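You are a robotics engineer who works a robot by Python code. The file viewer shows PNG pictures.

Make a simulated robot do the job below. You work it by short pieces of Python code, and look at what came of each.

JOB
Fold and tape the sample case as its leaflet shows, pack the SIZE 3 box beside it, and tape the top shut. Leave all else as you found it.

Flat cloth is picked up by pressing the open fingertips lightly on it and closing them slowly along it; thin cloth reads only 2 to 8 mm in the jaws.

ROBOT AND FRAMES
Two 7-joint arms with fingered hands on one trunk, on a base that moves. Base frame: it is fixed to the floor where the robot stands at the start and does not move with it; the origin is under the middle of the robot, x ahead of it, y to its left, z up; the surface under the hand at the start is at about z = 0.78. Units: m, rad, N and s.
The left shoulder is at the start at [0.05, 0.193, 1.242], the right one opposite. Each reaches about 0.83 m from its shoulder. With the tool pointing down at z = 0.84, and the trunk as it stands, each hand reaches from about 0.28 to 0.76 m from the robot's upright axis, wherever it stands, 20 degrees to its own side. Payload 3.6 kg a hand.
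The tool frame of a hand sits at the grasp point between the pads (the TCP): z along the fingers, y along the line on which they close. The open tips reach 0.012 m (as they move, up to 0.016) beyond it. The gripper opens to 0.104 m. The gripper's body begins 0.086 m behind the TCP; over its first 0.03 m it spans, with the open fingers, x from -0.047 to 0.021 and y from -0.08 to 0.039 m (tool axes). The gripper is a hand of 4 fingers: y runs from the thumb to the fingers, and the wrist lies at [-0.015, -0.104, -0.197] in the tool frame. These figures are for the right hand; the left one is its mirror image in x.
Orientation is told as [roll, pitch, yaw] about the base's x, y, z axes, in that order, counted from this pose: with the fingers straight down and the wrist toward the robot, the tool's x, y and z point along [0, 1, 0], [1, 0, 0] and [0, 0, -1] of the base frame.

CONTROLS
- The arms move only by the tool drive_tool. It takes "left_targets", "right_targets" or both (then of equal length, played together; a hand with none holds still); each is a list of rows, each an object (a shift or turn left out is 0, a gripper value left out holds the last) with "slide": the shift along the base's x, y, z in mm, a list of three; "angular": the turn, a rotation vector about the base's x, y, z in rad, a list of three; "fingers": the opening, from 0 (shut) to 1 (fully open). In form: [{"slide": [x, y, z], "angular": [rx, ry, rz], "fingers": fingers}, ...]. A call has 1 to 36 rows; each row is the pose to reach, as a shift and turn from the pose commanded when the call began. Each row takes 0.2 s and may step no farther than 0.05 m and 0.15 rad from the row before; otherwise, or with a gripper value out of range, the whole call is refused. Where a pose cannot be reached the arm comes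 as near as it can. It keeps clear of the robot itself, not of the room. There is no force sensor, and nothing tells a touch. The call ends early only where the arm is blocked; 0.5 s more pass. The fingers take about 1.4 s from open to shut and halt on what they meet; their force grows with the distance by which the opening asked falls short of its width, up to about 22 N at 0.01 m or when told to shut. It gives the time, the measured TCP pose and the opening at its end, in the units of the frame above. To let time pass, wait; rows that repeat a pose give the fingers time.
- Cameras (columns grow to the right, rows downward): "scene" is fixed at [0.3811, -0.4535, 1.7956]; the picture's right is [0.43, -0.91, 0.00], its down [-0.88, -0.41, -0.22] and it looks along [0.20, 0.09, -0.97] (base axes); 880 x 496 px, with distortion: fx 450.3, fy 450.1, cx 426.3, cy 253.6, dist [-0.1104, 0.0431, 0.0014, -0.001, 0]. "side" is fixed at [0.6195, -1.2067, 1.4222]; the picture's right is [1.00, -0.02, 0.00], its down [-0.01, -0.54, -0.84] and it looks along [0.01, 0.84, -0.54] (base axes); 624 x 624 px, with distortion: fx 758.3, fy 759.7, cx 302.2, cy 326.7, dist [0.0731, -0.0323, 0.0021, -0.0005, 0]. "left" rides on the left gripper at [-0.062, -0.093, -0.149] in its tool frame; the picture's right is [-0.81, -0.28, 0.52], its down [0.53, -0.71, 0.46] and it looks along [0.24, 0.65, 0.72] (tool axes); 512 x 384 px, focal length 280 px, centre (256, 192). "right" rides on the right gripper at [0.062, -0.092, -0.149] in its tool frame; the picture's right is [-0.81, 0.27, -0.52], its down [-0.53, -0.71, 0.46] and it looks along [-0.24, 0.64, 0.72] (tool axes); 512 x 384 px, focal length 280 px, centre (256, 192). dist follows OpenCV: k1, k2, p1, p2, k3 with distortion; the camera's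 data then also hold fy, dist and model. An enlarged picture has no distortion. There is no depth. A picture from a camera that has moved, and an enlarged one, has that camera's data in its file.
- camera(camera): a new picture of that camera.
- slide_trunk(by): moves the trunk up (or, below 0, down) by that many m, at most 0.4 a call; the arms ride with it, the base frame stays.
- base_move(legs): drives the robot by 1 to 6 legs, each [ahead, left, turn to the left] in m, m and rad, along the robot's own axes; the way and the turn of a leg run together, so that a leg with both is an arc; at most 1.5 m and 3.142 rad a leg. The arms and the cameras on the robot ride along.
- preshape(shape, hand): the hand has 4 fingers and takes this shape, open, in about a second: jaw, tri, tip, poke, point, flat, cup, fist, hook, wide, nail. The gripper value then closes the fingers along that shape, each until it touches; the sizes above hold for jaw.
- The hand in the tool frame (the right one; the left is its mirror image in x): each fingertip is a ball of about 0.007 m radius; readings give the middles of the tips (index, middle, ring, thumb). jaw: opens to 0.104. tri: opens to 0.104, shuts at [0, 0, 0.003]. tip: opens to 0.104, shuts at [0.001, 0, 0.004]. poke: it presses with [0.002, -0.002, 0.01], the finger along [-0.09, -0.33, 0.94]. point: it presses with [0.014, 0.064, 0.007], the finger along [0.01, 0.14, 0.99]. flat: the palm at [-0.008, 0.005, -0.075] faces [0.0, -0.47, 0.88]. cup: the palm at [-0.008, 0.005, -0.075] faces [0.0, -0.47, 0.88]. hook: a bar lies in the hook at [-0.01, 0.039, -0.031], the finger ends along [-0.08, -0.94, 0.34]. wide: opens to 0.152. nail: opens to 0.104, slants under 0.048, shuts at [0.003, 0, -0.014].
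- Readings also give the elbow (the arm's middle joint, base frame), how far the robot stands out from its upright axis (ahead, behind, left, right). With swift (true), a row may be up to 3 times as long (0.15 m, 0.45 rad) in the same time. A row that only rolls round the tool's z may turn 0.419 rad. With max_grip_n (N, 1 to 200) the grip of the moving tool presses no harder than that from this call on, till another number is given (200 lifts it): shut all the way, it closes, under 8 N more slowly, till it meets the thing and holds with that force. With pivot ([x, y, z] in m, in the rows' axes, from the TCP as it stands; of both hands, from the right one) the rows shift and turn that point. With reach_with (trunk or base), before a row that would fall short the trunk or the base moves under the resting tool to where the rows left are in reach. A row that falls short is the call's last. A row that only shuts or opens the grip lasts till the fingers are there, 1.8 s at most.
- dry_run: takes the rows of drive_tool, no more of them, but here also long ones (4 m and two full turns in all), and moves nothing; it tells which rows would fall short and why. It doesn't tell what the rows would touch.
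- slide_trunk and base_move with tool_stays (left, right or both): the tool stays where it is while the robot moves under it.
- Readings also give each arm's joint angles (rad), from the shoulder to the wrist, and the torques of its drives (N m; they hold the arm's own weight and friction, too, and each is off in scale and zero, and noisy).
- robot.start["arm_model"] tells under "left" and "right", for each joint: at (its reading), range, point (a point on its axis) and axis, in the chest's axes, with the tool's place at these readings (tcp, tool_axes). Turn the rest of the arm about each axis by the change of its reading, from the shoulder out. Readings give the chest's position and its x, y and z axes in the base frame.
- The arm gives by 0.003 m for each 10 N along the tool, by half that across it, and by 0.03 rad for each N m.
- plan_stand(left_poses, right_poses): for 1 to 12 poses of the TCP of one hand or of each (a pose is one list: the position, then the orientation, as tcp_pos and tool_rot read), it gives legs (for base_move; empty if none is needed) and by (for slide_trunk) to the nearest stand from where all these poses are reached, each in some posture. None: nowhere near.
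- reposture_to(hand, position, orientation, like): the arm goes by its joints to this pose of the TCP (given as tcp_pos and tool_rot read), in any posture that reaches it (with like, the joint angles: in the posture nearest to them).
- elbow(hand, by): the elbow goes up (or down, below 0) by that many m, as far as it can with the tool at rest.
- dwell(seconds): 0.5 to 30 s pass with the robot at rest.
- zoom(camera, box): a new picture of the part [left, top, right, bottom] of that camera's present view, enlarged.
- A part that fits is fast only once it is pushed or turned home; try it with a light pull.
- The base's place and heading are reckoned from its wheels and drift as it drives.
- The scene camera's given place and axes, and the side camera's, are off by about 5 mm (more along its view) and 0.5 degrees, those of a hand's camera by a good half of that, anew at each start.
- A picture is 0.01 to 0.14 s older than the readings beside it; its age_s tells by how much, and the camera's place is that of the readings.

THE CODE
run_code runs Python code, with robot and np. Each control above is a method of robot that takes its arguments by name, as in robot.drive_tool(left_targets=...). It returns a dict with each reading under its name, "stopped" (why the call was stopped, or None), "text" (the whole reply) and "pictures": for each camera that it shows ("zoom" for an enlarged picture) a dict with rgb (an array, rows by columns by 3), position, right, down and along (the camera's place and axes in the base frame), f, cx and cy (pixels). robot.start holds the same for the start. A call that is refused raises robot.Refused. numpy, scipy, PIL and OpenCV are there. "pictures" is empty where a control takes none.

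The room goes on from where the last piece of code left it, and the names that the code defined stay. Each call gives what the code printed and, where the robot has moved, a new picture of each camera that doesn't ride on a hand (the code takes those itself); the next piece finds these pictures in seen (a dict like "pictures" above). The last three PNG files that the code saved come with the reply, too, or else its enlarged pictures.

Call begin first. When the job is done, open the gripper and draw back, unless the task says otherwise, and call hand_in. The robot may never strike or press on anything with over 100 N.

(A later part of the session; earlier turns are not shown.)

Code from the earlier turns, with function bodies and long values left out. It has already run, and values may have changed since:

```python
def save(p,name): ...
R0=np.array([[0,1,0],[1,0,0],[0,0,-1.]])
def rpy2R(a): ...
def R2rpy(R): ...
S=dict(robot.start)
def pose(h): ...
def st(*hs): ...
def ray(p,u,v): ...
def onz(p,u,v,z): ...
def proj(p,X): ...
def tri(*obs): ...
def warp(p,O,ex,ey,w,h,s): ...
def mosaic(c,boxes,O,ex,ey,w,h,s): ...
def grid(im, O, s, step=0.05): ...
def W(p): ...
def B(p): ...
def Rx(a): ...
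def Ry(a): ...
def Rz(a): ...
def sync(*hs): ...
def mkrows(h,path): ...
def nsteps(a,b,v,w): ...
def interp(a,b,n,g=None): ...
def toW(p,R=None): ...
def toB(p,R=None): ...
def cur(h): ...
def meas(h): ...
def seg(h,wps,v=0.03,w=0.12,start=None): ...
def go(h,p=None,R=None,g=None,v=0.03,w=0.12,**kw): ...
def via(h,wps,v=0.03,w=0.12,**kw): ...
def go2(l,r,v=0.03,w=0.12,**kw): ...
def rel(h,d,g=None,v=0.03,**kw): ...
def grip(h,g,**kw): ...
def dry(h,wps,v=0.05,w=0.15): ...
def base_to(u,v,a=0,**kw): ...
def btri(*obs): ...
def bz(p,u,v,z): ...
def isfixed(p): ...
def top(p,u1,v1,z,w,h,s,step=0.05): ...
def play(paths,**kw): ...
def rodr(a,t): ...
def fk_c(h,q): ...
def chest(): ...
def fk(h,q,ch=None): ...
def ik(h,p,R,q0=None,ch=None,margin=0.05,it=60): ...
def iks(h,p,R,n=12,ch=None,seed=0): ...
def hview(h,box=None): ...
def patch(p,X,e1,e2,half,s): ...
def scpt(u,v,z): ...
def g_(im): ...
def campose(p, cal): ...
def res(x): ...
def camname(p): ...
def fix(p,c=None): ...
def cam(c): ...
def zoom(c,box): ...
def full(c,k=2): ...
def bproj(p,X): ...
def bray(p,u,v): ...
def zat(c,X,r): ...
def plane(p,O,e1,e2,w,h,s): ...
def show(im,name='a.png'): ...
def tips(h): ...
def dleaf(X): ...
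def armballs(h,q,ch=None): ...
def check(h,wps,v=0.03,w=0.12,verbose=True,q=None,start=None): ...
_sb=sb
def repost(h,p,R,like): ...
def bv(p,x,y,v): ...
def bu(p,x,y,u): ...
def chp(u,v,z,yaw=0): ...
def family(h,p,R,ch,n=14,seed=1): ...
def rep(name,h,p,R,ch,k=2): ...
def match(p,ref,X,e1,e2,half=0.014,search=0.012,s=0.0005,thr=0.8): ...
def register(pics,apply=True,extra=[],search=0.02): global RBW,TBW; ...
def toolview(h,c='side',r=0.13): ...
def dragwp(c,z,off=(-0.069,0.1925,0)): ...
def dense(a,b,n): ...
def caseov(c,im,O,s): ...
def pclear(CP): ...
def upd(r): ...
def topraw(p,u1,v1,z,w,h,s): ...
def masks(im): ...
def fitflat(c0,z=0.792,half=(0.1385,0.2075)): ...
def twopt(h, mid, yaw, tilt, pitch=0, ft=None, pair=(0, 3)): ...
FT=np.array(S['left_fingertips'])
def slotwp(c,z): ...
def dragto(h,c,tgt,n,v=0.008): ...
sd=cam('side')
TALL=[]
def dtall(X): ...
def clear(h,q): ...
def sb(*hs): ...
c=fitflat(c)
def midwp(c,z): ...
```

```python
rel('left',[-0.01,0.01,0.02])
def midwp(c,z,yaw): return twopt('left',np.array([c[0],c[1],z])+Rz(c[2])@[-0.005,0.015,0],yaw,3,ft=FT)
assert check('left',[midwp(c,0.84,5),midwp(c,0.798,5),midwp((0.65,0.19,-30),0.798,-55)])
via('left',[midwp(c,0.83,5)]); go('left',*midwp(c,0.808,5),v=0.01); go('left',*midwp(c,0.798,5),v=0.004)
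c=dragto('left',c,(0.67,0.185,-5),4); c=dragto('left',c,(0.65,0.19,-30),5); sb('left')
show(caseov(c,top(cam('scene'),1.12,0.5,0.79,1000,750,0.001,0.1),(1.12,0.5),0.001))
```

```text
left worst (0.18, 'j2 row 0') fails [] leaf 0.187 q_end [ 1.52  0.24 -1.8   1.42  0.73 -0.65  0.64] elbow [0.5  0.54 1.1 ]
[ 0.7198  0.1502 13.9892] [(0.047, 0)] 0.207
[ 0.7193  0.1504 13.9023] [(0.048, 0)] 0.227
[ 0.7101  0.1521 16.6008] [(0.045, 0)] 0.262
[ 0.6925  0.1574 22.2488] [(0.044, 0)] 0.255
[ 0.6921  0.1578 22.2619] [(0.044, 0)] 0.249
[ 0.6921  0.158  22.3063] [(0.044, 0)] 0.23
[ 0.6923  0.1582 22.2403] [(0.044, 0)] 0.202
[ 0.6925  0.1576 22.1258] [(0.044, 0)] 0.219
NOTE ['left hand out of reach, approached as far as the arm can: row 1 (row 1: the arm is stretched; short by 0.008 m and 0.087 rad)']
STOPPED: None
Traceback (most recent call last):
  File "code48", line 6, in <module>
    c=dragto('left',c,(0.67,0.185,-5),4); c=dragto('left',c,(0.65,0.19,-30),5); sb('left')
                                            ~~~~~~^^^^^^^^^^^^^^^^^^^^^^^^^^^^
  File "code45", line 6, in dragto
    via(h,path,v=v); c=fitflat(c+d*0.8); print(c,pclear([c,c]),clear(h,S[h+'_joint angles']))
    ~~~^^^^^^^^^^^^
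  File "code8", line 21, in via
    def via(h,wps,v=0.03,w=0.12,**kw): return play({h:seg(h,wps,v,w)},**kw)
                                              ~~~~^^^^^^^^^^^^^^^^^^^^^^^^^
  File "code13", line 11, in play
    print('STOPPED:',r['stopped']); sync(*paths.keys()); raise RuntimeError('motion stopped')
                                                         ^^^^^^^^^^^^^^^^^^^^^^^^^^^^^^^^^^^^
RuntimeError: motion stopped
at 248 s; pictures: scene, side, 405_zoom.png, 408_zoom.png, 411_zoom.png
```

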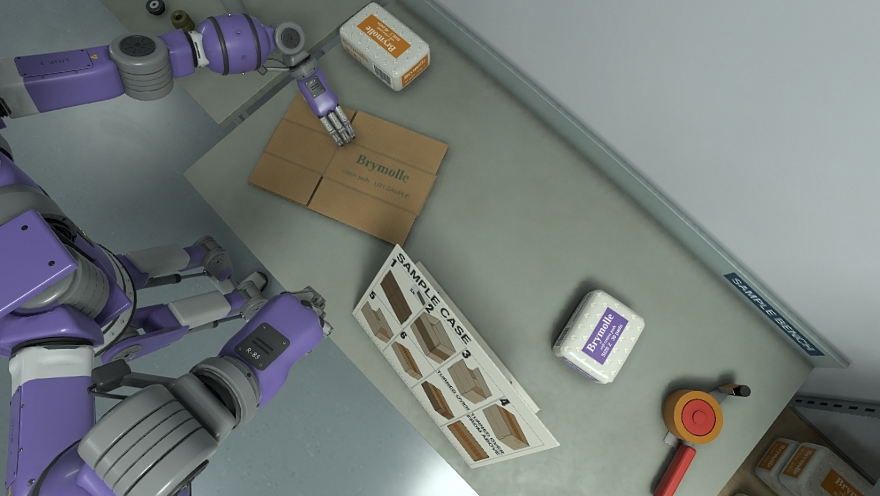

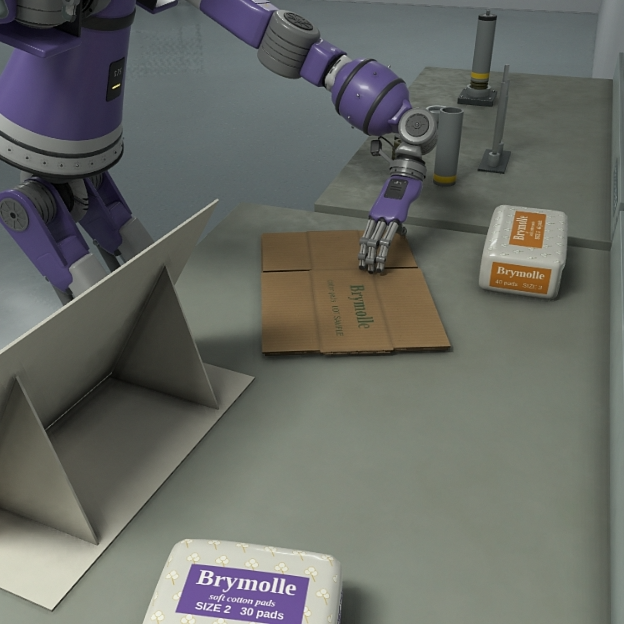

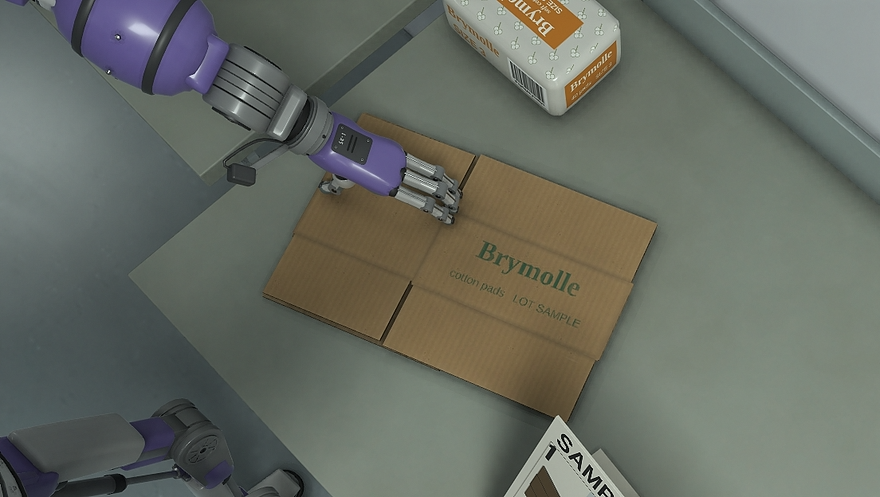

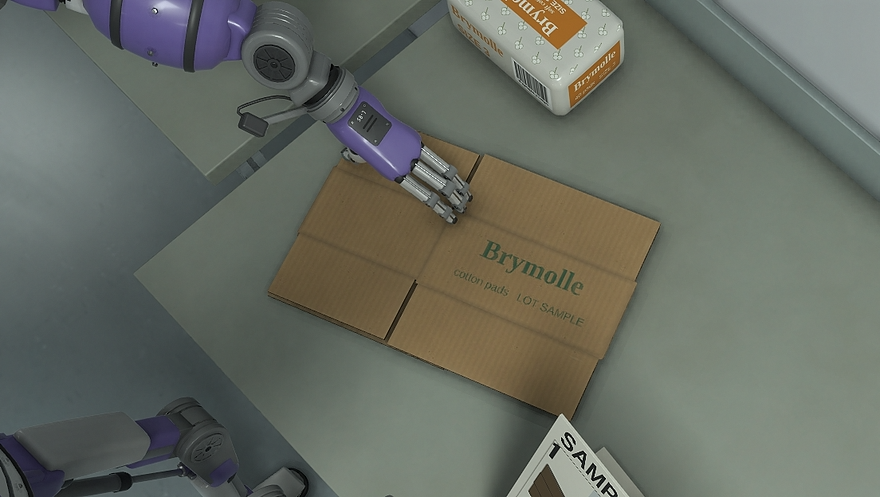

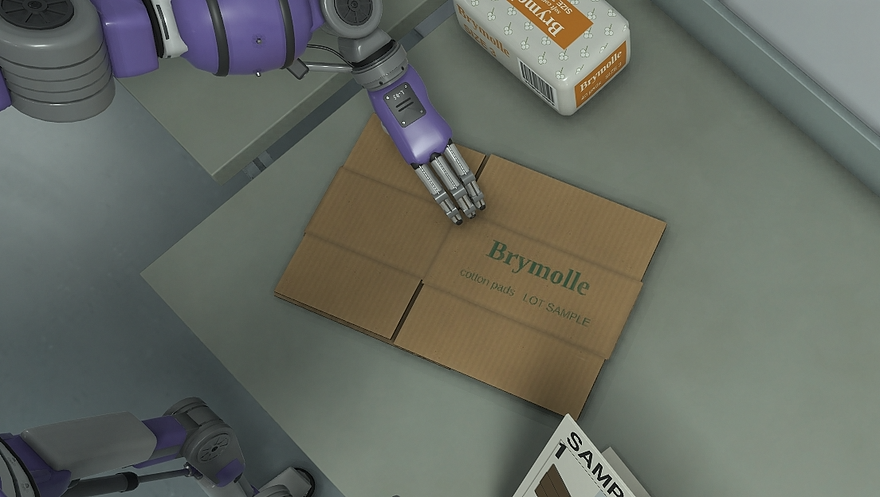

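```python
rel('left',[-0.02,0,0.05]); via('left',[([0.68,0.25,0.92],Rz(-45)@R0),([0.66,0.30,0.98],Rz(-10)@R0)])
upd(robot.preshape(shape='poke',hand='left')); upd(robot.dwell(seconds=0.5)); print(S['left_fingertips'])
r=base_to(0.225,0.14); r=upd(robot.slide_trunk(by=-0.03,tool_stays='both')); sync(); register([full('right')]); sb()
c=fitflat(c); print(c)
def onept(h,X,R,i=0): return np.array(X)-R@np.array(S[h+'_fingertips'][i]),R
def simpush(c,loc,dirn,dist,n=20,c2=0.0175):
    # push at case-frame point loc along case-frame direction; returns poses and finger points
    c=np.array(c,float); out=[]; loc=np.array(loc); dirn=np.array(dirn,float)
    for i in range(n):
        tq=loc[0]*dirn[1]-loc[1]*dirn[0]; ds=dist/n
        c=c+np.r_[(Rz(c[2])[:2,:2]@dirn)*ds,np.degrees(tq/c2*ds)]; out.append((c.copy(),c[:2]+Rz(c[2])[:2,:2]@loc))
    return out
o1=simpush(c,(-0.12,-0.213),(0,1),0.055); print(o1[0],o1[-1]); o2=simpush(o1[-1][0],(0.146,-0.17),(-1,0),0.055); print(o2[0],o2[-1])
Ra=Rz(-35)@Rx(-10)@R0
check('left',[onept('left',np.r_[o1[0][1],0.85],Ra),onept('left',np.r_[o1[0][1],0.795],Ra),onept('left',np.r_[o1[-1][1],0.795],Ra)])
Rb=Rz(-25)@Ry(-10)@R0
check('left',[onept('left',np.r_[o2[0][1],0.85],Rb),onept('left',np.r_[o2[0][1],0.795],Rb),onept('left',np.r_[o2[-1][1],0.795],Rb)])
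```

```text
[[-0.0021, -0.0001, 0.0027], [0.0094, -0.0046, -0.0475], [0.0254, -0.0073, -0.0548], [-0.0067, -0.0035, -0.0415]]
base stop: None
register n 82 du,dv mm [ 2.  -0.1] dyaw 0.01 median res mm 0.34
left p [0.7162 0.1349 0.9806] err mm [0. 0. 0.] rot err [0. 0. 0.] open 0.0001 q [2.162, 0.475, -1.81, 2.032, 0.963, -1.276, 1.527] el [0.58  0.45  1.235]
right p [ 0.4786 -0.3343  1.2598] err mm [0. 0. 0.] rot err [0. 0. 0.] open 0.0604 q [1.667, 2.121, -0.536, 1.82, 2.143, -1.581, -0.183] el [ 0.16  -0.326  1.272]
t 258.3 base [0.23  0.135] -0.2 chest [0.272 0.139 1.209] bow 25.3 trunk [-0.432, 0.105]
clearance L,R 0.207 0.208
[ 0.6925  0.1582 22.2117]
(array([ 0.6914,  0.1607, 21.1313]), array([ 0.6563, -0.0812])) (array([0.6811, 0.2117, 0.603 ]), array([ 0.5634, -0.0026]))
(array([ 0.6784,  0.2117, -0.9276]), array([0.8216, 0.0393])) (array([  0.6284,   0.2248, -30.0093]), array([0.6698, 0.0045]))
left worst (0.36, 'j2 row 10') fails [] leaf 0.043 q_end [ 1.67  0.19 -1.99  1.97  0.37 -1.05  1.66] elbow [0.58 0.36 1.08]
left worst (0.53, 'j2 row 8') fails [] leaf 0.095 q_end [ 1.64  0.14 -1.95  1.76  0.23 -1.18  1.66] elbow [0.58 0.35 1.08]
at 258 s; pictures: scene, side, 423_zoom.png, 424_zoom.png, 426_zoom.png
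```

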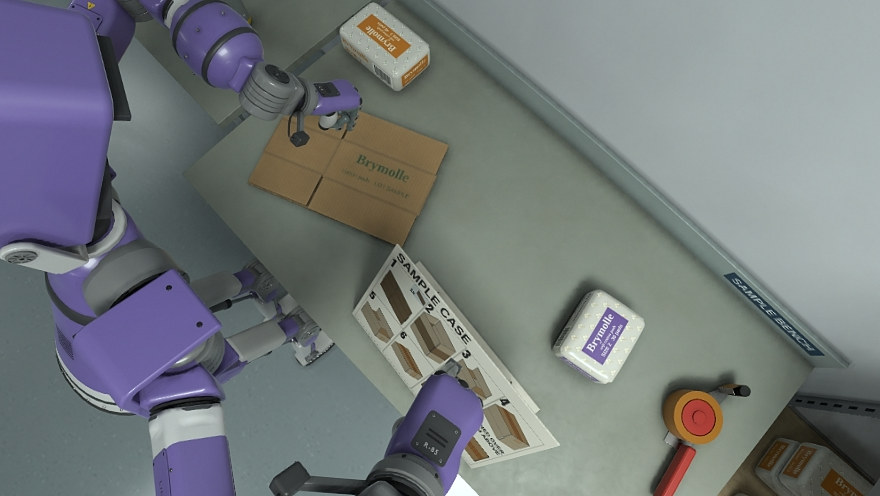

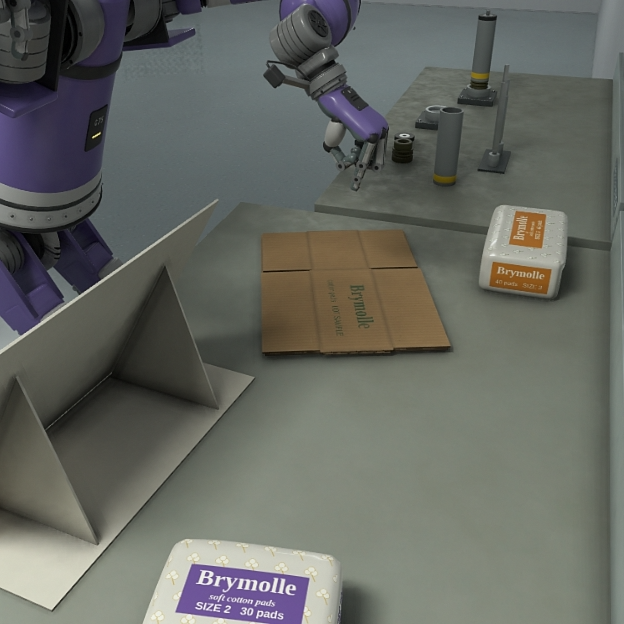

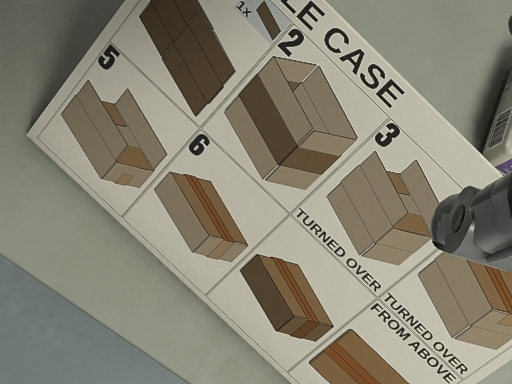

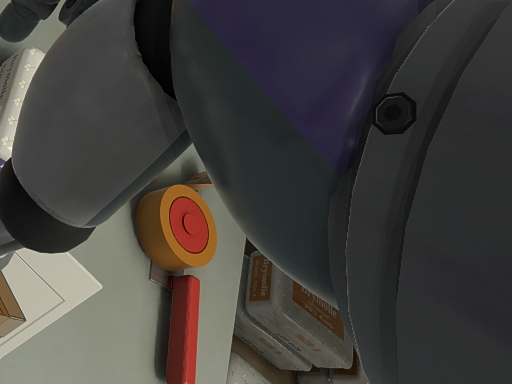

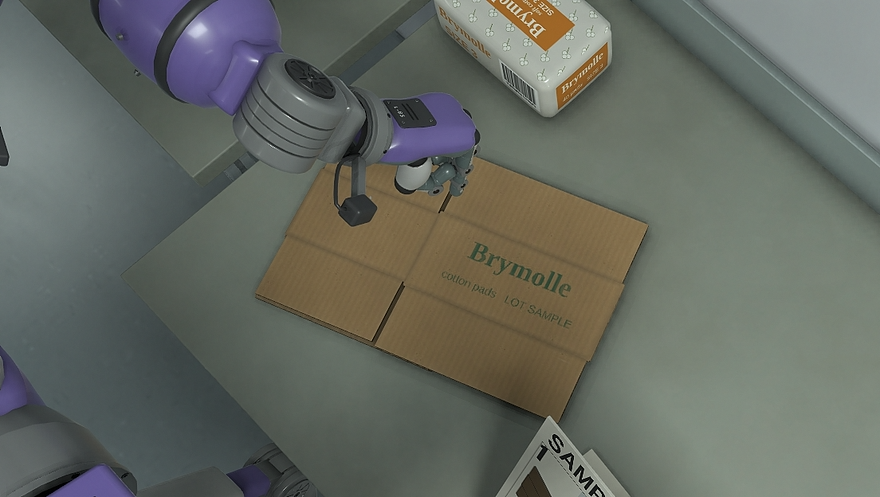

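```python
def push(h,c,loc,dirn,dist,R,z=0.795,gap=0.012):
    o=simpush(c,loc,dirn,dist); s=c[:2]+Rz(c[2])[:2,:2]@(np.array(loc)-gap*np.array(dirn))
    w=[onept(h,np.r_[s,0.85],R),onept(h,np.r_[s,z],R)]+[onept(h,np.r_[x[1],z],R) for x in o[1::2]]
    assert check(h,w)
    via(h,w[:1]); print('clear',clear(h,S[h+'_joint angles'])); via(h,w[1:2],v=0.015); via(h,w[2:],v=0.012)
    e=o[-1][0]; rel(h,Rz(e[2])@np.r_[-0.008*np.array(dirn),0]); rel(h,[0,0,0.06]); c=fitflat(e); print('expected',e,'got',c); return c
go('left',[0.68,0.02,0.90],Ra)
c=push('left',c,(-0.115,-0.213),(0,1),0.05,Ra)
show(caseov(c,top(cam('scene'),1.12,0.5,0.79,1000,750,0.001,0.1),(1.12,0.5),0.001))
```

```text
left worst (0.32, 'j2 row 5') fails [] leaf 0.032 q_end [ 1.66  0.18 -1.96  1.91  0.41 -1.03  1.6 ] elbow [0.58 0.36 1.08]
clear 0.032
expected [0.681  0.2066 3.386 ] got [ 0.6974  0.1931 -0.0261]
at 266 s; pictures: scene, side, a.png
```

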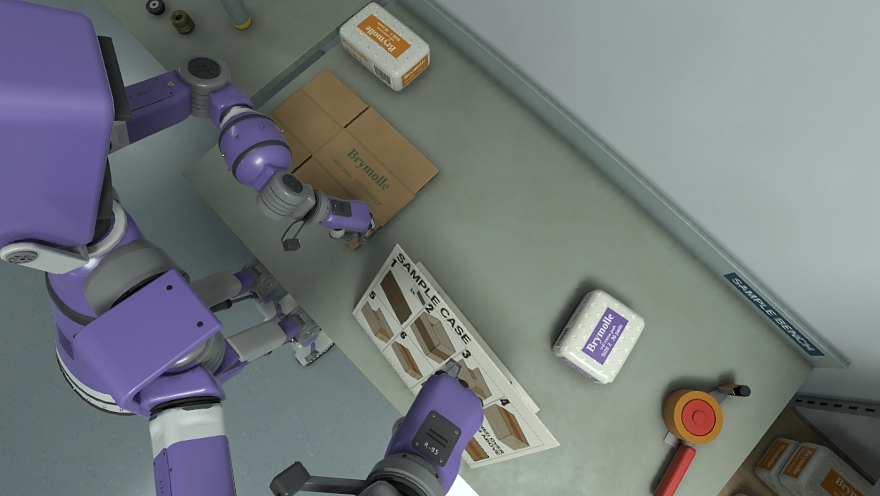

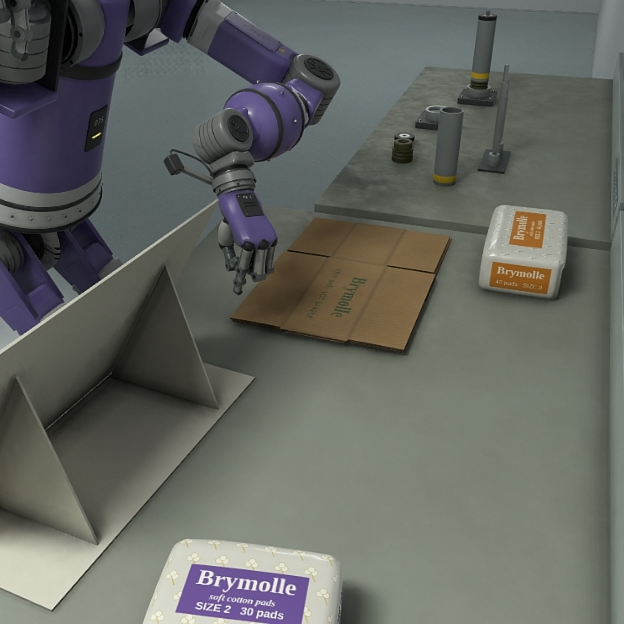

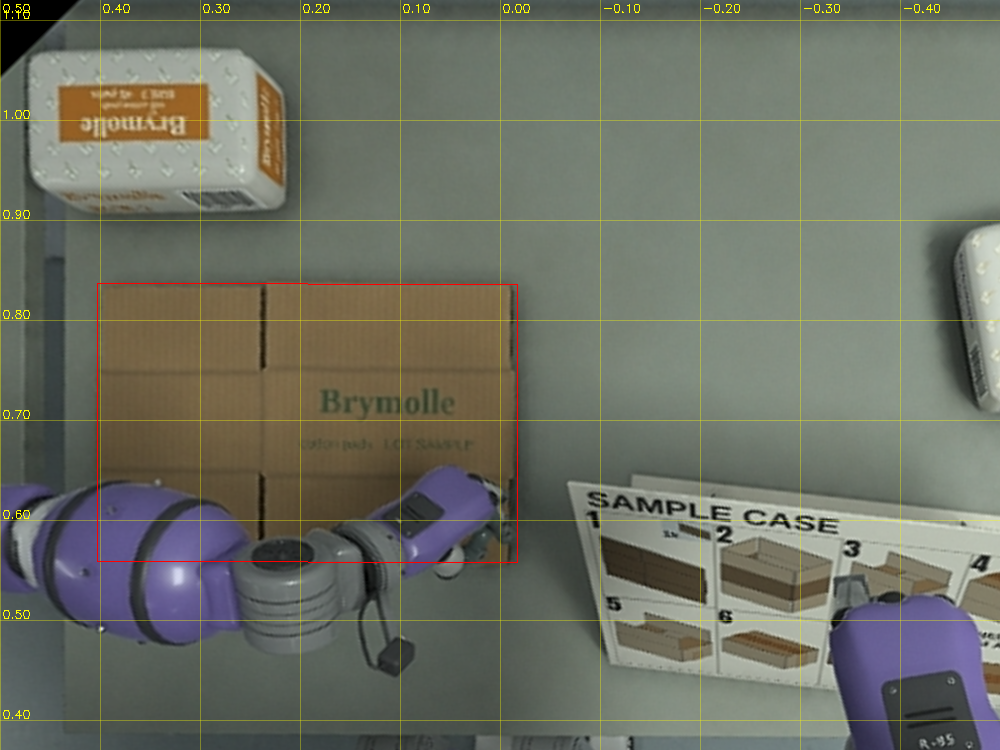

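```python
go('left',[0.72,0.05,0.88],Rb)
c=push('left',c,(0.146,-0.16),(-1,0),0.054,Rb)
go('left',[0.66,0.25,0.98],Rz(-10)@R0)
show(caseov(c,top(cam('scene'),1.12,0.5,0.79,1000,750,0.001,0.1),(1.12,0.5),0.001))
```

```text
left worst (0.48, 'j2 row 6') fails [] leaf 0.088 q_end [ 1.43  0.16 -1.67  1.64  0.18 -1.15  1.34] elbow [0.55 0.35 1.03]
clear 0.18
expected [  0.6454   0.2055 -28.3138] got [  0.66     0.2066 -32.0323]
at 279 s; pictures: scene, side, a.png
```

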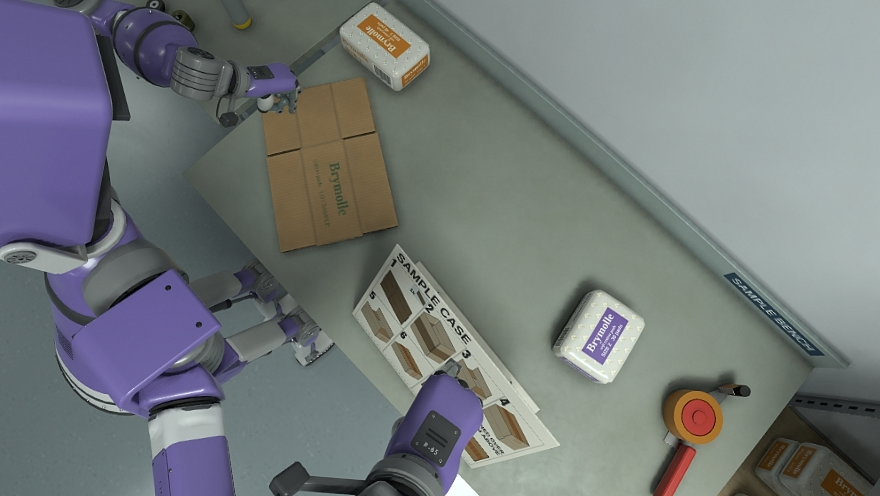

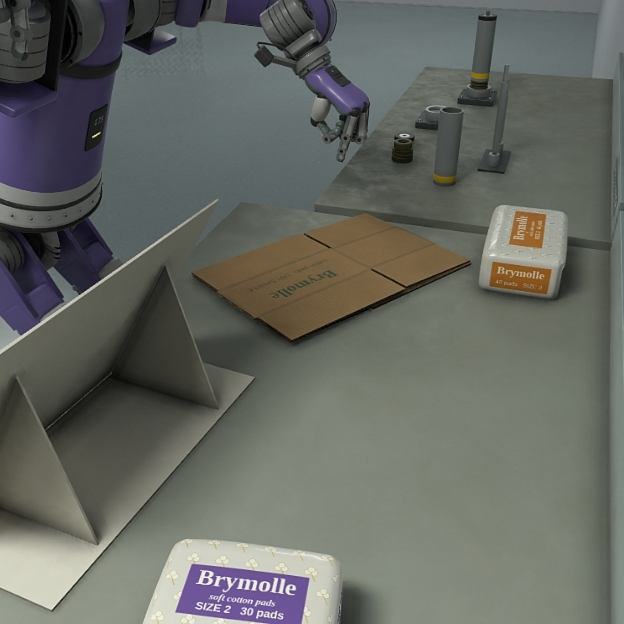

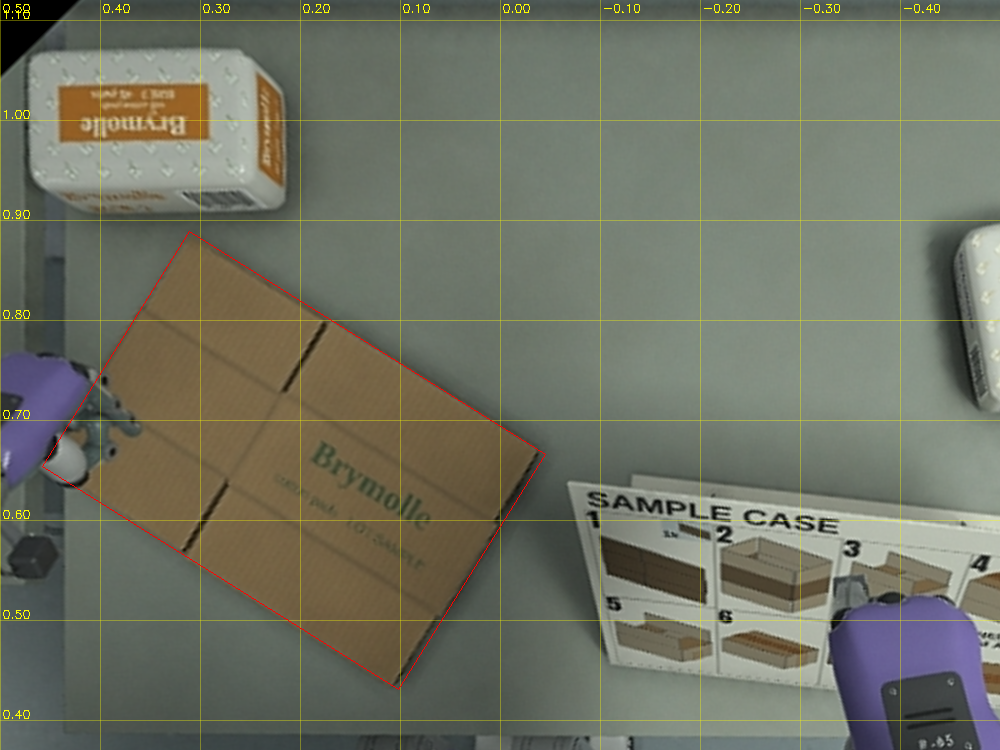

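```python
c=push('left',c,(0.146,0.012),(-1,0),0.03,Rz(-30)@R0)
go('left',[0.68,0.25,1.12],R0); upd(robot.preshape(shape='tip',hand='left'))
r=upd(robot.slide_trunk(by=0.04)); sync()
base_to(0.17,0.40,0); YW=c[2]; b=np.r_[c[:2],0]-Rz(YW)@[0.50,0,0]; print(b)
base_to(b[0],b[1],YW); sb()
```

```text
left worst (0.21, 'j4 row 0') fails [] leaf 0.247 q_end [ 1.48  0.54 -1.5   1.62  0.65 -0.89  0.78] elbow [0.54 0.47 1.06]
clear 0.245
expected [  0.6344   0.2223 -30.8536] got [  0.6364   0.2223 -31.8953]
base stop: stopped in leg 1: the robot was blocked (the scanner: something stands in the base's way); the commanded pose is now the measured one
[0.2119 0.4865 0.    ]
base stop: stopped in leg 2: the robot was blocked (the scanner: something stands in the base's way); the commanded pose is now the measured one
left p [0.6417 0.1092 1.1589] err mm [0. 0. 0.] rot err [0. 0. 0.] open 0.1017 q [1.662, 0.648, -0.848, 2.196, 1.016, -1.988, 1.166] el [0.652 0.4   1.197]
right p [ 0.1607 -0.2777  1.2996] err mm [0. 0. 0.] rot err [0. 0. 0.] open 0.0604 q [1.607, 2.047, -0.536, 1.817, 2.08, -1.602, -0.141] el [-0.108 -0.111  1.308]
t 300.5 base [0.195 0.256] -32.1 chest [0.226 0.241 1.252] bow 20.2 trunk [-0.471, 0.065]
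clearance L,R 0.24 0.433
at 300 s; pictures: scene, side, 455_zoom.png
```

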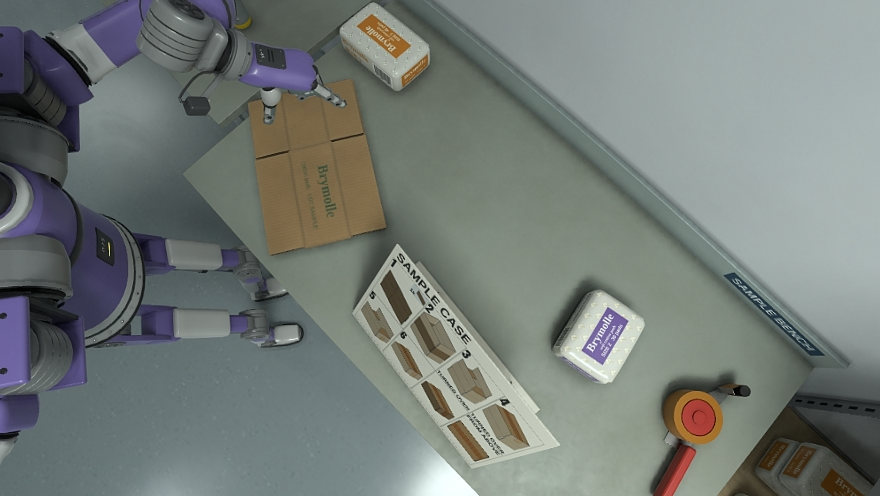

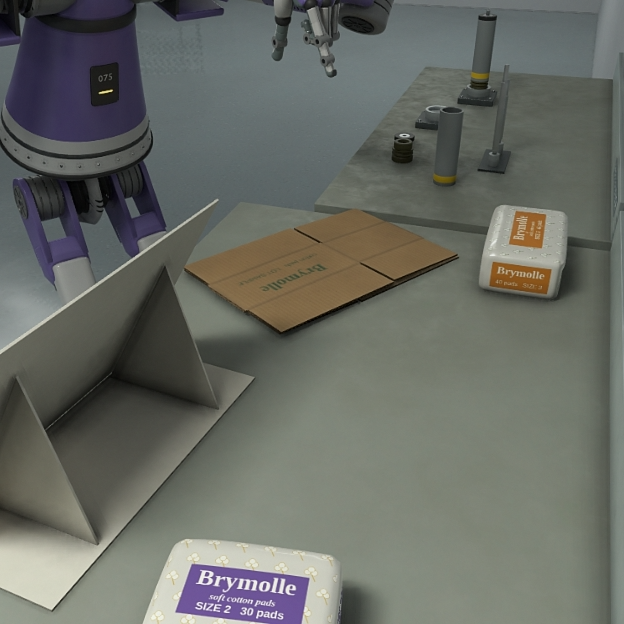

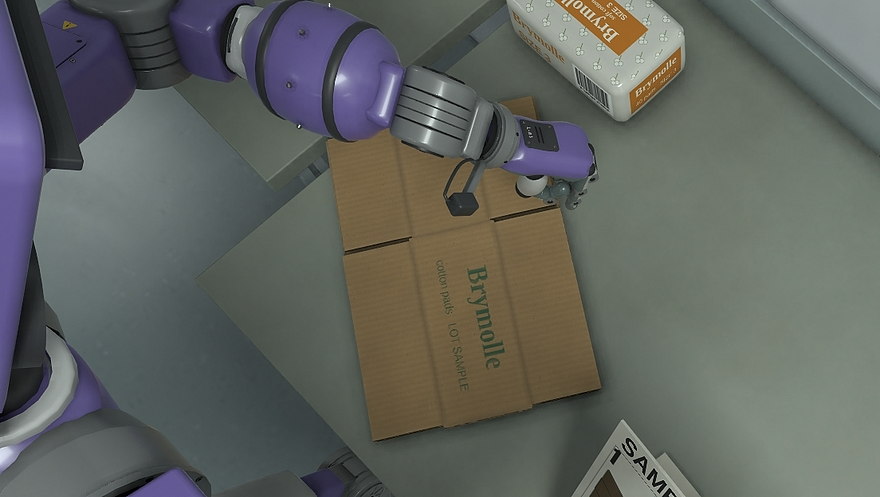

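```python
base_to(0.11,0.27,YW); base_to(0.11,0.50,YW); base_to(0.165,0.515,YW); sb()
```

```text
base stop: None
base stop: None
base stop: None
left p [0.6083 0.3646 1.1595] err mm [0. 0. 0.] rot err [0. 0. 0.] open 0.1017 q [1.662, 0.648, -0.848, 2.196, 1.016, -1.99, 1.166] el [0.617 0.66  1.195]
right p [ 0.1268 -0.0212  1.2994] err mm [0. 0. 0.] rot err [0. 0. 0.] open 0.0604 q [1.607, 2.047, -0.536, 1.817, 2.082, -1.602, -0.143] el [-0.144  0.148  1.308]
t 306.0 base [0.168 0.513] -32.4 chest [0.192 0.498 1.253] bow 20.3 trunk [-0.471, 0.065]
clearance L,R 0.228 0.488
at 306 s; pictures: scene, side
```

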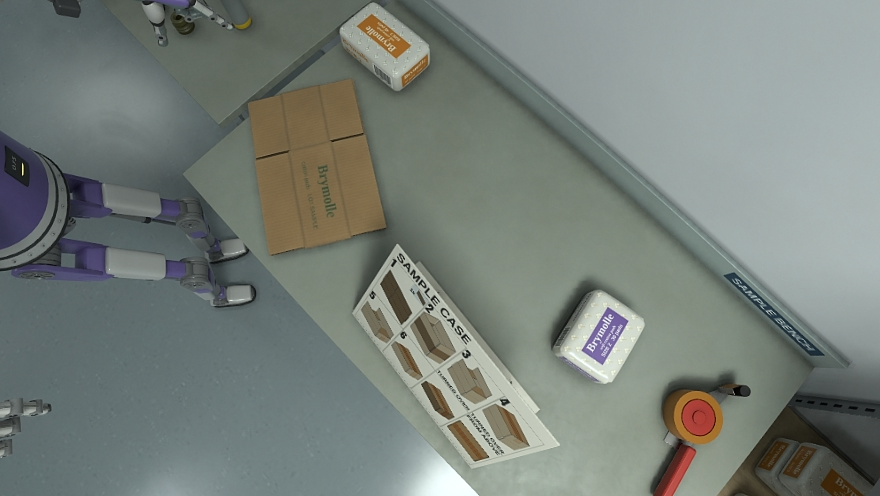

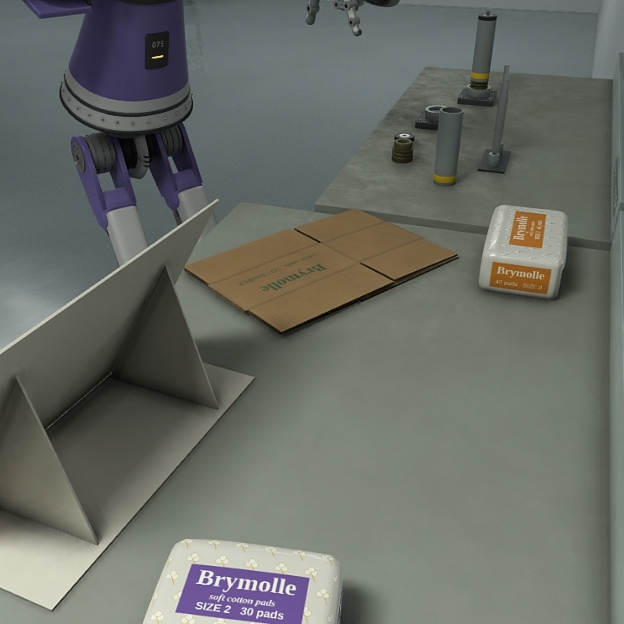

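```python
assert check('right',[([0.33,-0.14,1.15],Rz(-32)@R0)]); go('right',[0.33,-0.14,1.15],Rz(-32)@R0)
pr=full('right'); register([pr],search=0.03); sb()
c=fitflat(c); print(c); YW=c[2]; RC=Rz(YW); C0=np.array([c[0],c[1],0])
def Cw(p): return C0+RC@np.array(p,float)
def Cl(p): return RC.T@(np.array(p)-C0)
def ctop(p,z,x1=0.2,y1=0.26,w=1040,h=800,s=0.0005,step=0.02):
    return grid(plane(p,Cw([x1,y1,z]),RC@[0,-1,0],RC@[-1,0,0],w,h,s),(x1,y1),s,step)
show(ctop(zat('scene',Cw([0,0,0.79]),0.27),0.792))
grip('left',0.6); upd(robot.preshape(shape='tip',hand='right')); grip('right',0.6); print(S['left_fingertips'],S['right_fingertips'])
check('left',[twopt('left',Cw([0,0.225,0.9]),YW,-25),twopt('left',Cw([0,0.218,0.79]),YW,-25)])
check('right',[([0.42,0.05,1.1],RC@R0),twopt('right',Cw([0,-0.22,0.9]),YW,25),twopt('right',Cw([0,-0.22,0.79]),YW,25)])
```

```text
right worst (0.47, 'j6 row 0') fails [] leaf 0.229 q_end [ 1.36  1.41 -0.59  1.64  1.4  -1.36  0.16] elbow [0.   0.03 1.23]
register n 59 du,dv mm [ 3.3 -4.1] dyaw -0.18 median res mm 0.4
left p [0.6118 0.36   1.16  ] err mm [-0.5 -0.1  0.5] rot err [-0.  -0.1  0. ] open 0.1017 q [1.662, 0.648, -0.848, 2.196, 1.016, -1.99, 1.166] el [0.622 0.655 1.195]
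right p [ 0.3315 -0.1443  1.1489] err mm [-0.9 -0.7 -1.1] rot err [-0.1 -0.1 -0.1] open 0.0604 q [1.346, 1.403, -0.572, 1.642, 1.395, -1.363, 0.161] el [0.005 0.027 1.232]
t 308.4 base [0.172 0.509] -32.5 chest [0.196 0.493 1.252] bow 20.2 trunk [-0.471, 0.065]
clearance L,R 0.226 0.228
[  0.6364   0.2224 -31.7451]
[[-0.0001, 0.0375, 0.0036], [0.0094, -0.0046, -0.0475], [0.0252, -0.007, -0.0564], [-0.0001, -0.0388, 0.0024]] [[0.0003, 0.0374, 0.0043], [-0.0089, -0.0049, -0.0468], [-0.0251, -0.0078, -0.0566], [-0.0001, -0.0394, 0.0029]]
left worst (0.13, 'j6 row 0') fails [] leaf 0.064 q_end [ 0.86  0.83 -0.85  1.4   1.07 -0.53  0.5 ] elbow [0.54 0.76 1.06]
right worst (0.29, 'j4 row 7') fails [] leaf 0.067 q_end [ 0.88  0.8  -0.87  1.39  1.06 -0.55  0.49] elbow [0.11 0.07 1.05]
at 312 s; pictures: scene, side, a.png
```

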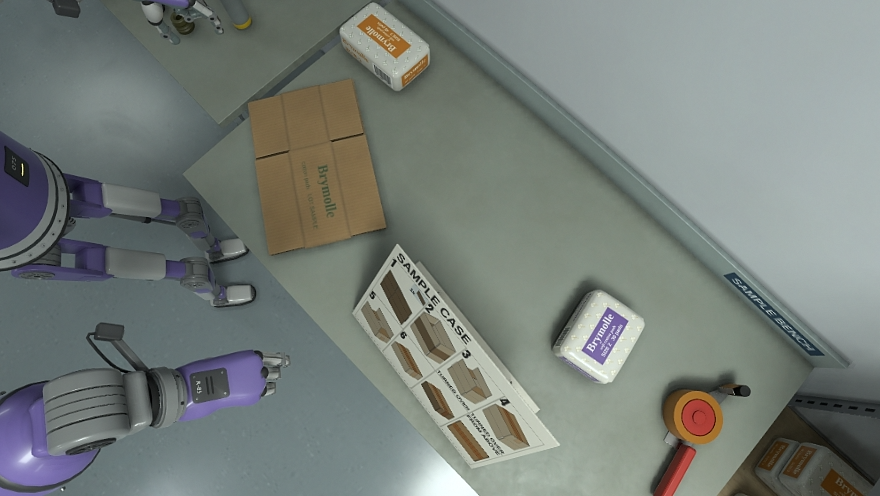

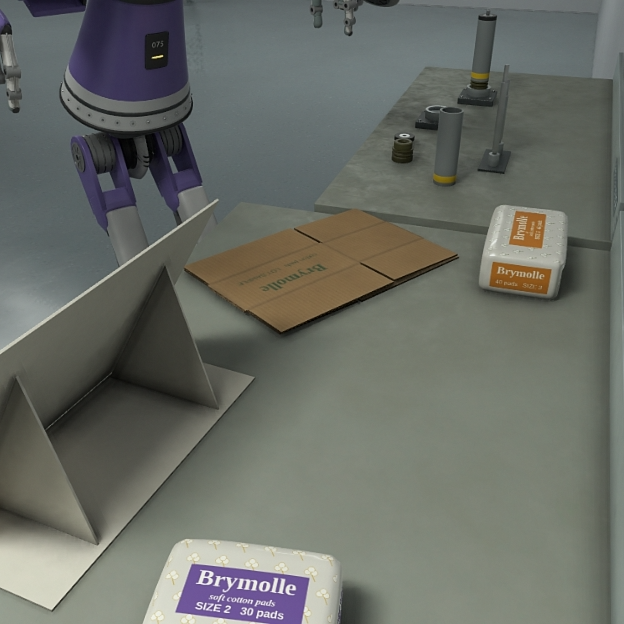

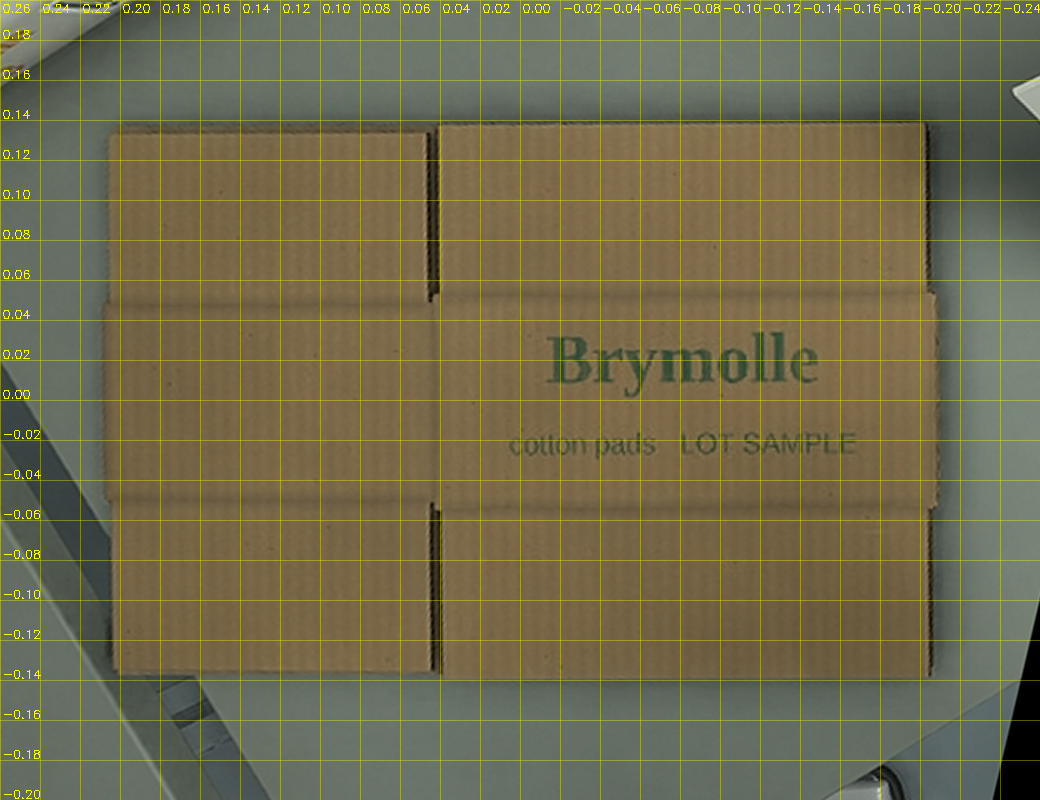

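```python
FTL=np.array(S['left_fingertips']); FTR=np.array(S['right_fingertips'])
def PL(y,z,tilt=-18,x=0): return twopt('left',Cw([x,y,z]),YW,tilt,ft=FTL)
def PR(y,z,tilt=25,x=0): return twopt('right',Cw([x,y,z]),YW,tilt,ft=FTR)
go('right',[0.42,0.05,1.1],RC@R0)
go2(PL(0.222,0.92),PR(-0.224,0.92)); sb()
go2(PL(0.222,0.82),PR(-0.224,0.82),v=0.02); sb()
go2(PL(0.220,0.7892),PR(-0.222,0.7892),v=0.008); sb()
def ctips(h): return np.array([Cl(t) for t in tips(h)]).round(4)
print(ctips('left')[[0,3]],ctips('right')[[0,3]])
show(cam('left'),'a.png'); show(cam('right'),'b.png'); show(zat('side',Cw([0,-0.21,0.8]),0.08),'c.png')
```

```text
left p [0.7541 0.4115 0.9225] err mm [-0.2 -0.2 -0.3] rot err [ 0.1  0.1 -0.1] open 0.0655 q [1.119, 1.03, -0.953, 1.765, 0.958, -0.848, 0.82] el [0.569 0.789 1.126]
right p [0.5175 0.0305 0.9226] err mm [-1.   0.4 -0.6] rot err [-0.4  0.1 -0. ] open 0.0613 q [1.002, 0.97, -0.787, 1.703, 1.072, -0.817, 0.684] el [0.089 0.041 1.098]
t 316.7 base [0.172 0.509] -32.5 chest [0.197 0.494 1.251] bow 20.4 trunk [-0.471, 0.065]
clearance L,R 0.142 0.078
left p [0.7532 0.4119 0.8239] err mm [-1.1  0.2  1.1] rot err [ 0.2 -0.  -0.1] open 0.0655 q [0.981, 0.909, -0.997, 1.548, 0.85, -0.639, 0.768] el [0.557 0.769 1.085]
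right p [0.517  0.0307 0.8236] err mm [-1.5  0.7  0.4] rot err [-0.1  0.1  0. ] open 0.0613 q [0.902, 0.857, -0.859, 1.477, 1.056, -0.6, 0.546] el [0.101 0.063 1.068]
t 318.2 base [0.172 0.509] -32.5 chest [0.196 0.493 1.252] bow 20.2 trunk [-0.471, 0.065]
clearance L,R 0.087 0.066
left p [0.7523 0.4112 0.7933] err mm [-0.9  1.1  1.3] rot err [ 0.1  0.1 -0.1] open 0.065 q [0.955, 0.859, -1.009, 1.461, 0.838, -0.578, 0.737] el [0.549 0.756 1.071]
right p [0.5184 0.0323 0.7936] err mm [-1.1  0.6  1.2] rot err [-0.1  0.1  0. ] open 0.0611 q [0.887, 0.803, -0.876, 1.381, 1.075, -0.541, 0.478] el [0.108 0.072 1.054]
t 319.4 base [0.172 0.509] -32.5 chest [0.196 0.494 1.252] bow 20.2 trunk [-0.471, 0.065]
clearance L,R 0.077 0.065
[[ 0.0367  0.2204  0.7904]
 [-0.0396  0.2206  0.7905]] [[ 0.0378 -0.2229  0.7908]
 [-0.0397 -0.2221  0.7904]]
at 319 s; pictures: scene, side, a.png, b.png, c.png
```

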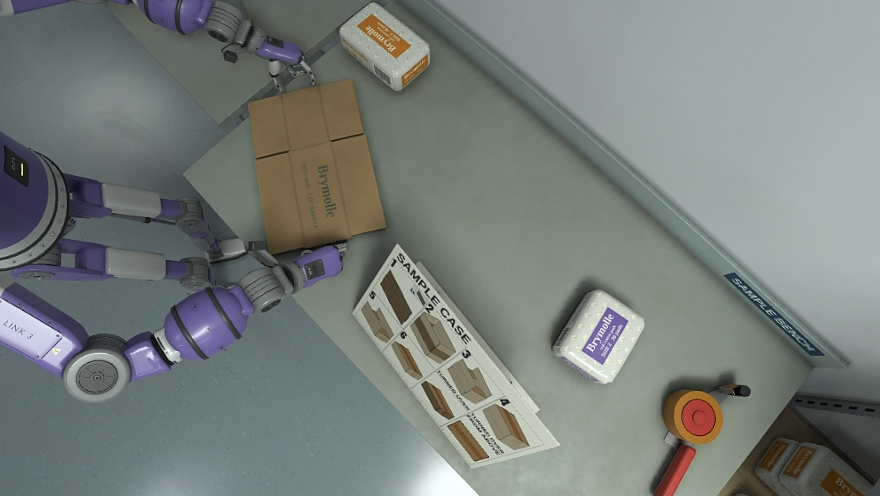

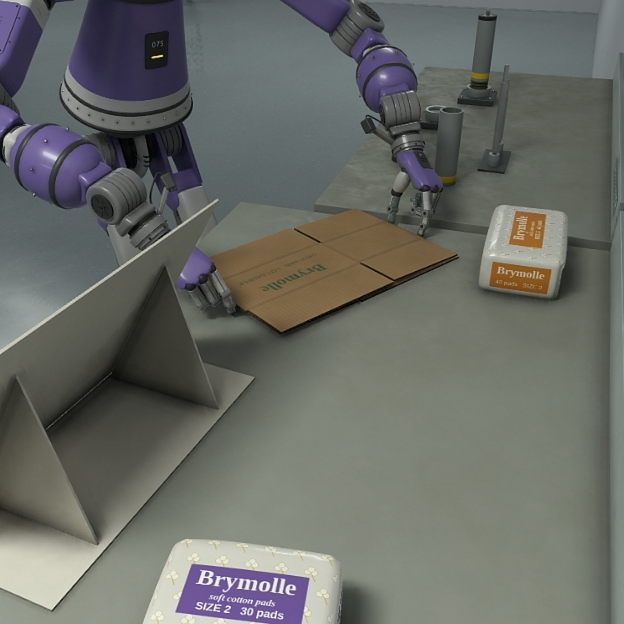

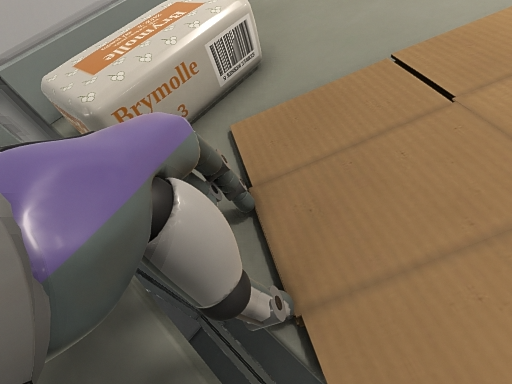

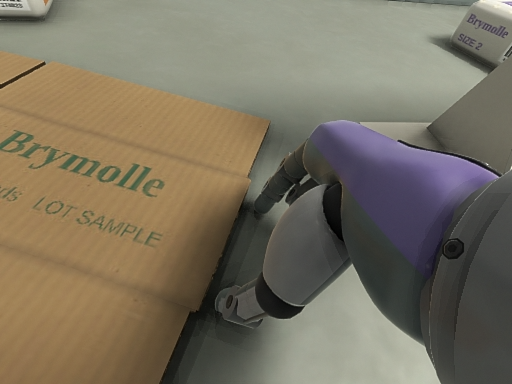

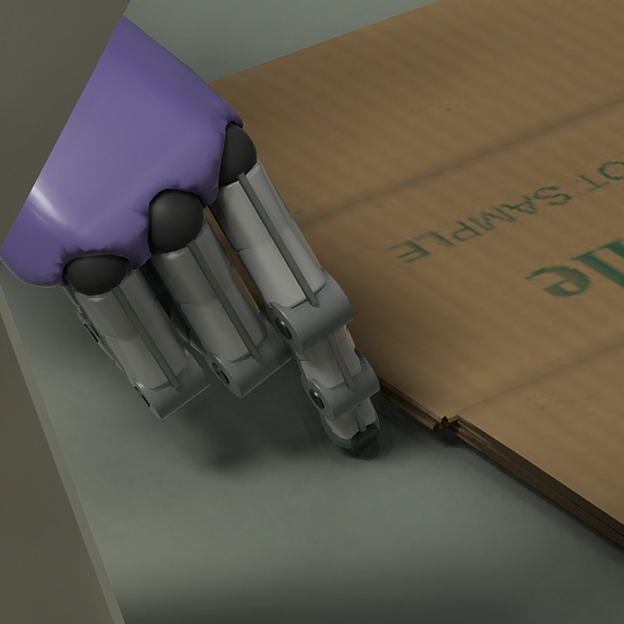

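```python
def wrench(h,t0):
    q=np.array(S[h+'_joint angles']); c,Rc=chest(); p,R,pts,ax=fk_c(h,q)
    J=np.vstack([np.cross(ax,p-pts).T,ax.T]); dt=np.array(S[h+'_joint torques'])-t0
    w=np.array([1/0.8,1/0.8,1/0.6,1/0.6,1/0.2,1/0.2,1/0.1])
    F=np.linalg.lstsq((J[:3].T)*w[:,None],-dt*w,rcond=None)[0]
    return (RC.T@Rc@F).round(1)      # force on the hand, case frame
tq=lambda h:np.array(S[h+'_joint torques'])
tL,tR=tq('left'),tq('right')
def rp(tag=''): print(tag,'L',ctips('left')[[0,3]].mean(0).round(4),wrench('left',tL),'R',ctips('right')[[0,3]].mean(0).round(4),wrench('right',tR))
go2(PL(0.220,0.7872),PR(-0.222,0.7872),v=0.004); rp()
go2(PL(0.2135,0.7872),PR(-0.214,0.7872),v=0.003); rp()
go2(PL(0.2125,0.7872),PR(-0.211,0.7875),v=0.003); rp()
go2(PL(0.2125,0.7872),PR(-0.208,0.790),v=0.003); rp()
go2(PL(0.2125,0.7872),PR(-0.206,0.797),v=0.003); rp()
go2(PL(0.2125,0.7872),PR(-0.204,0.807),v=0.003); rp()
show(cam('right'),'b.png'); show(zat('side',Cw([0,0,0.8]),0.25),'c.png')
```

```text
L [0.0016 0.22   0.789 ] [1.9 0.3 2.3] R [-0.0005 -0.2222  0.7889] [-0.4 -0.3  1.9]
 L [0.0002 0.2174 0.7899] [0.9 2.6 4.7] R [-0.0004 -0.2176  0.7895] [-2.5 -2.9  4.6]
 L [-0.0013  0.2176  0.7897] [0.7 4.1 1.8] R [-0.0019 -0.2164  0.7892] [-1.9 -5.5  3.7]
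 L [-0.001   0.2168  0.788 ] [-1.   5.1  2. ] R [-0.0018 -0.2156  0.7902] [-2.3 -7.7  0. ]
 L [-0.0017  0.2166  0.7882] [-0.3  5.5  1.6] R [-0.0011 -0.2142  0.7941] [ 0.7 -8.8 -3.8]
 L [-0.0004  0.2168  0.7898] [-1.1  6.7  0.8] R [ 0.0001 -0.2132  0.8056] [ 0.2 -9.3 -3.1]
at 325 s; pictures: scene, side, b.png, c.png
```

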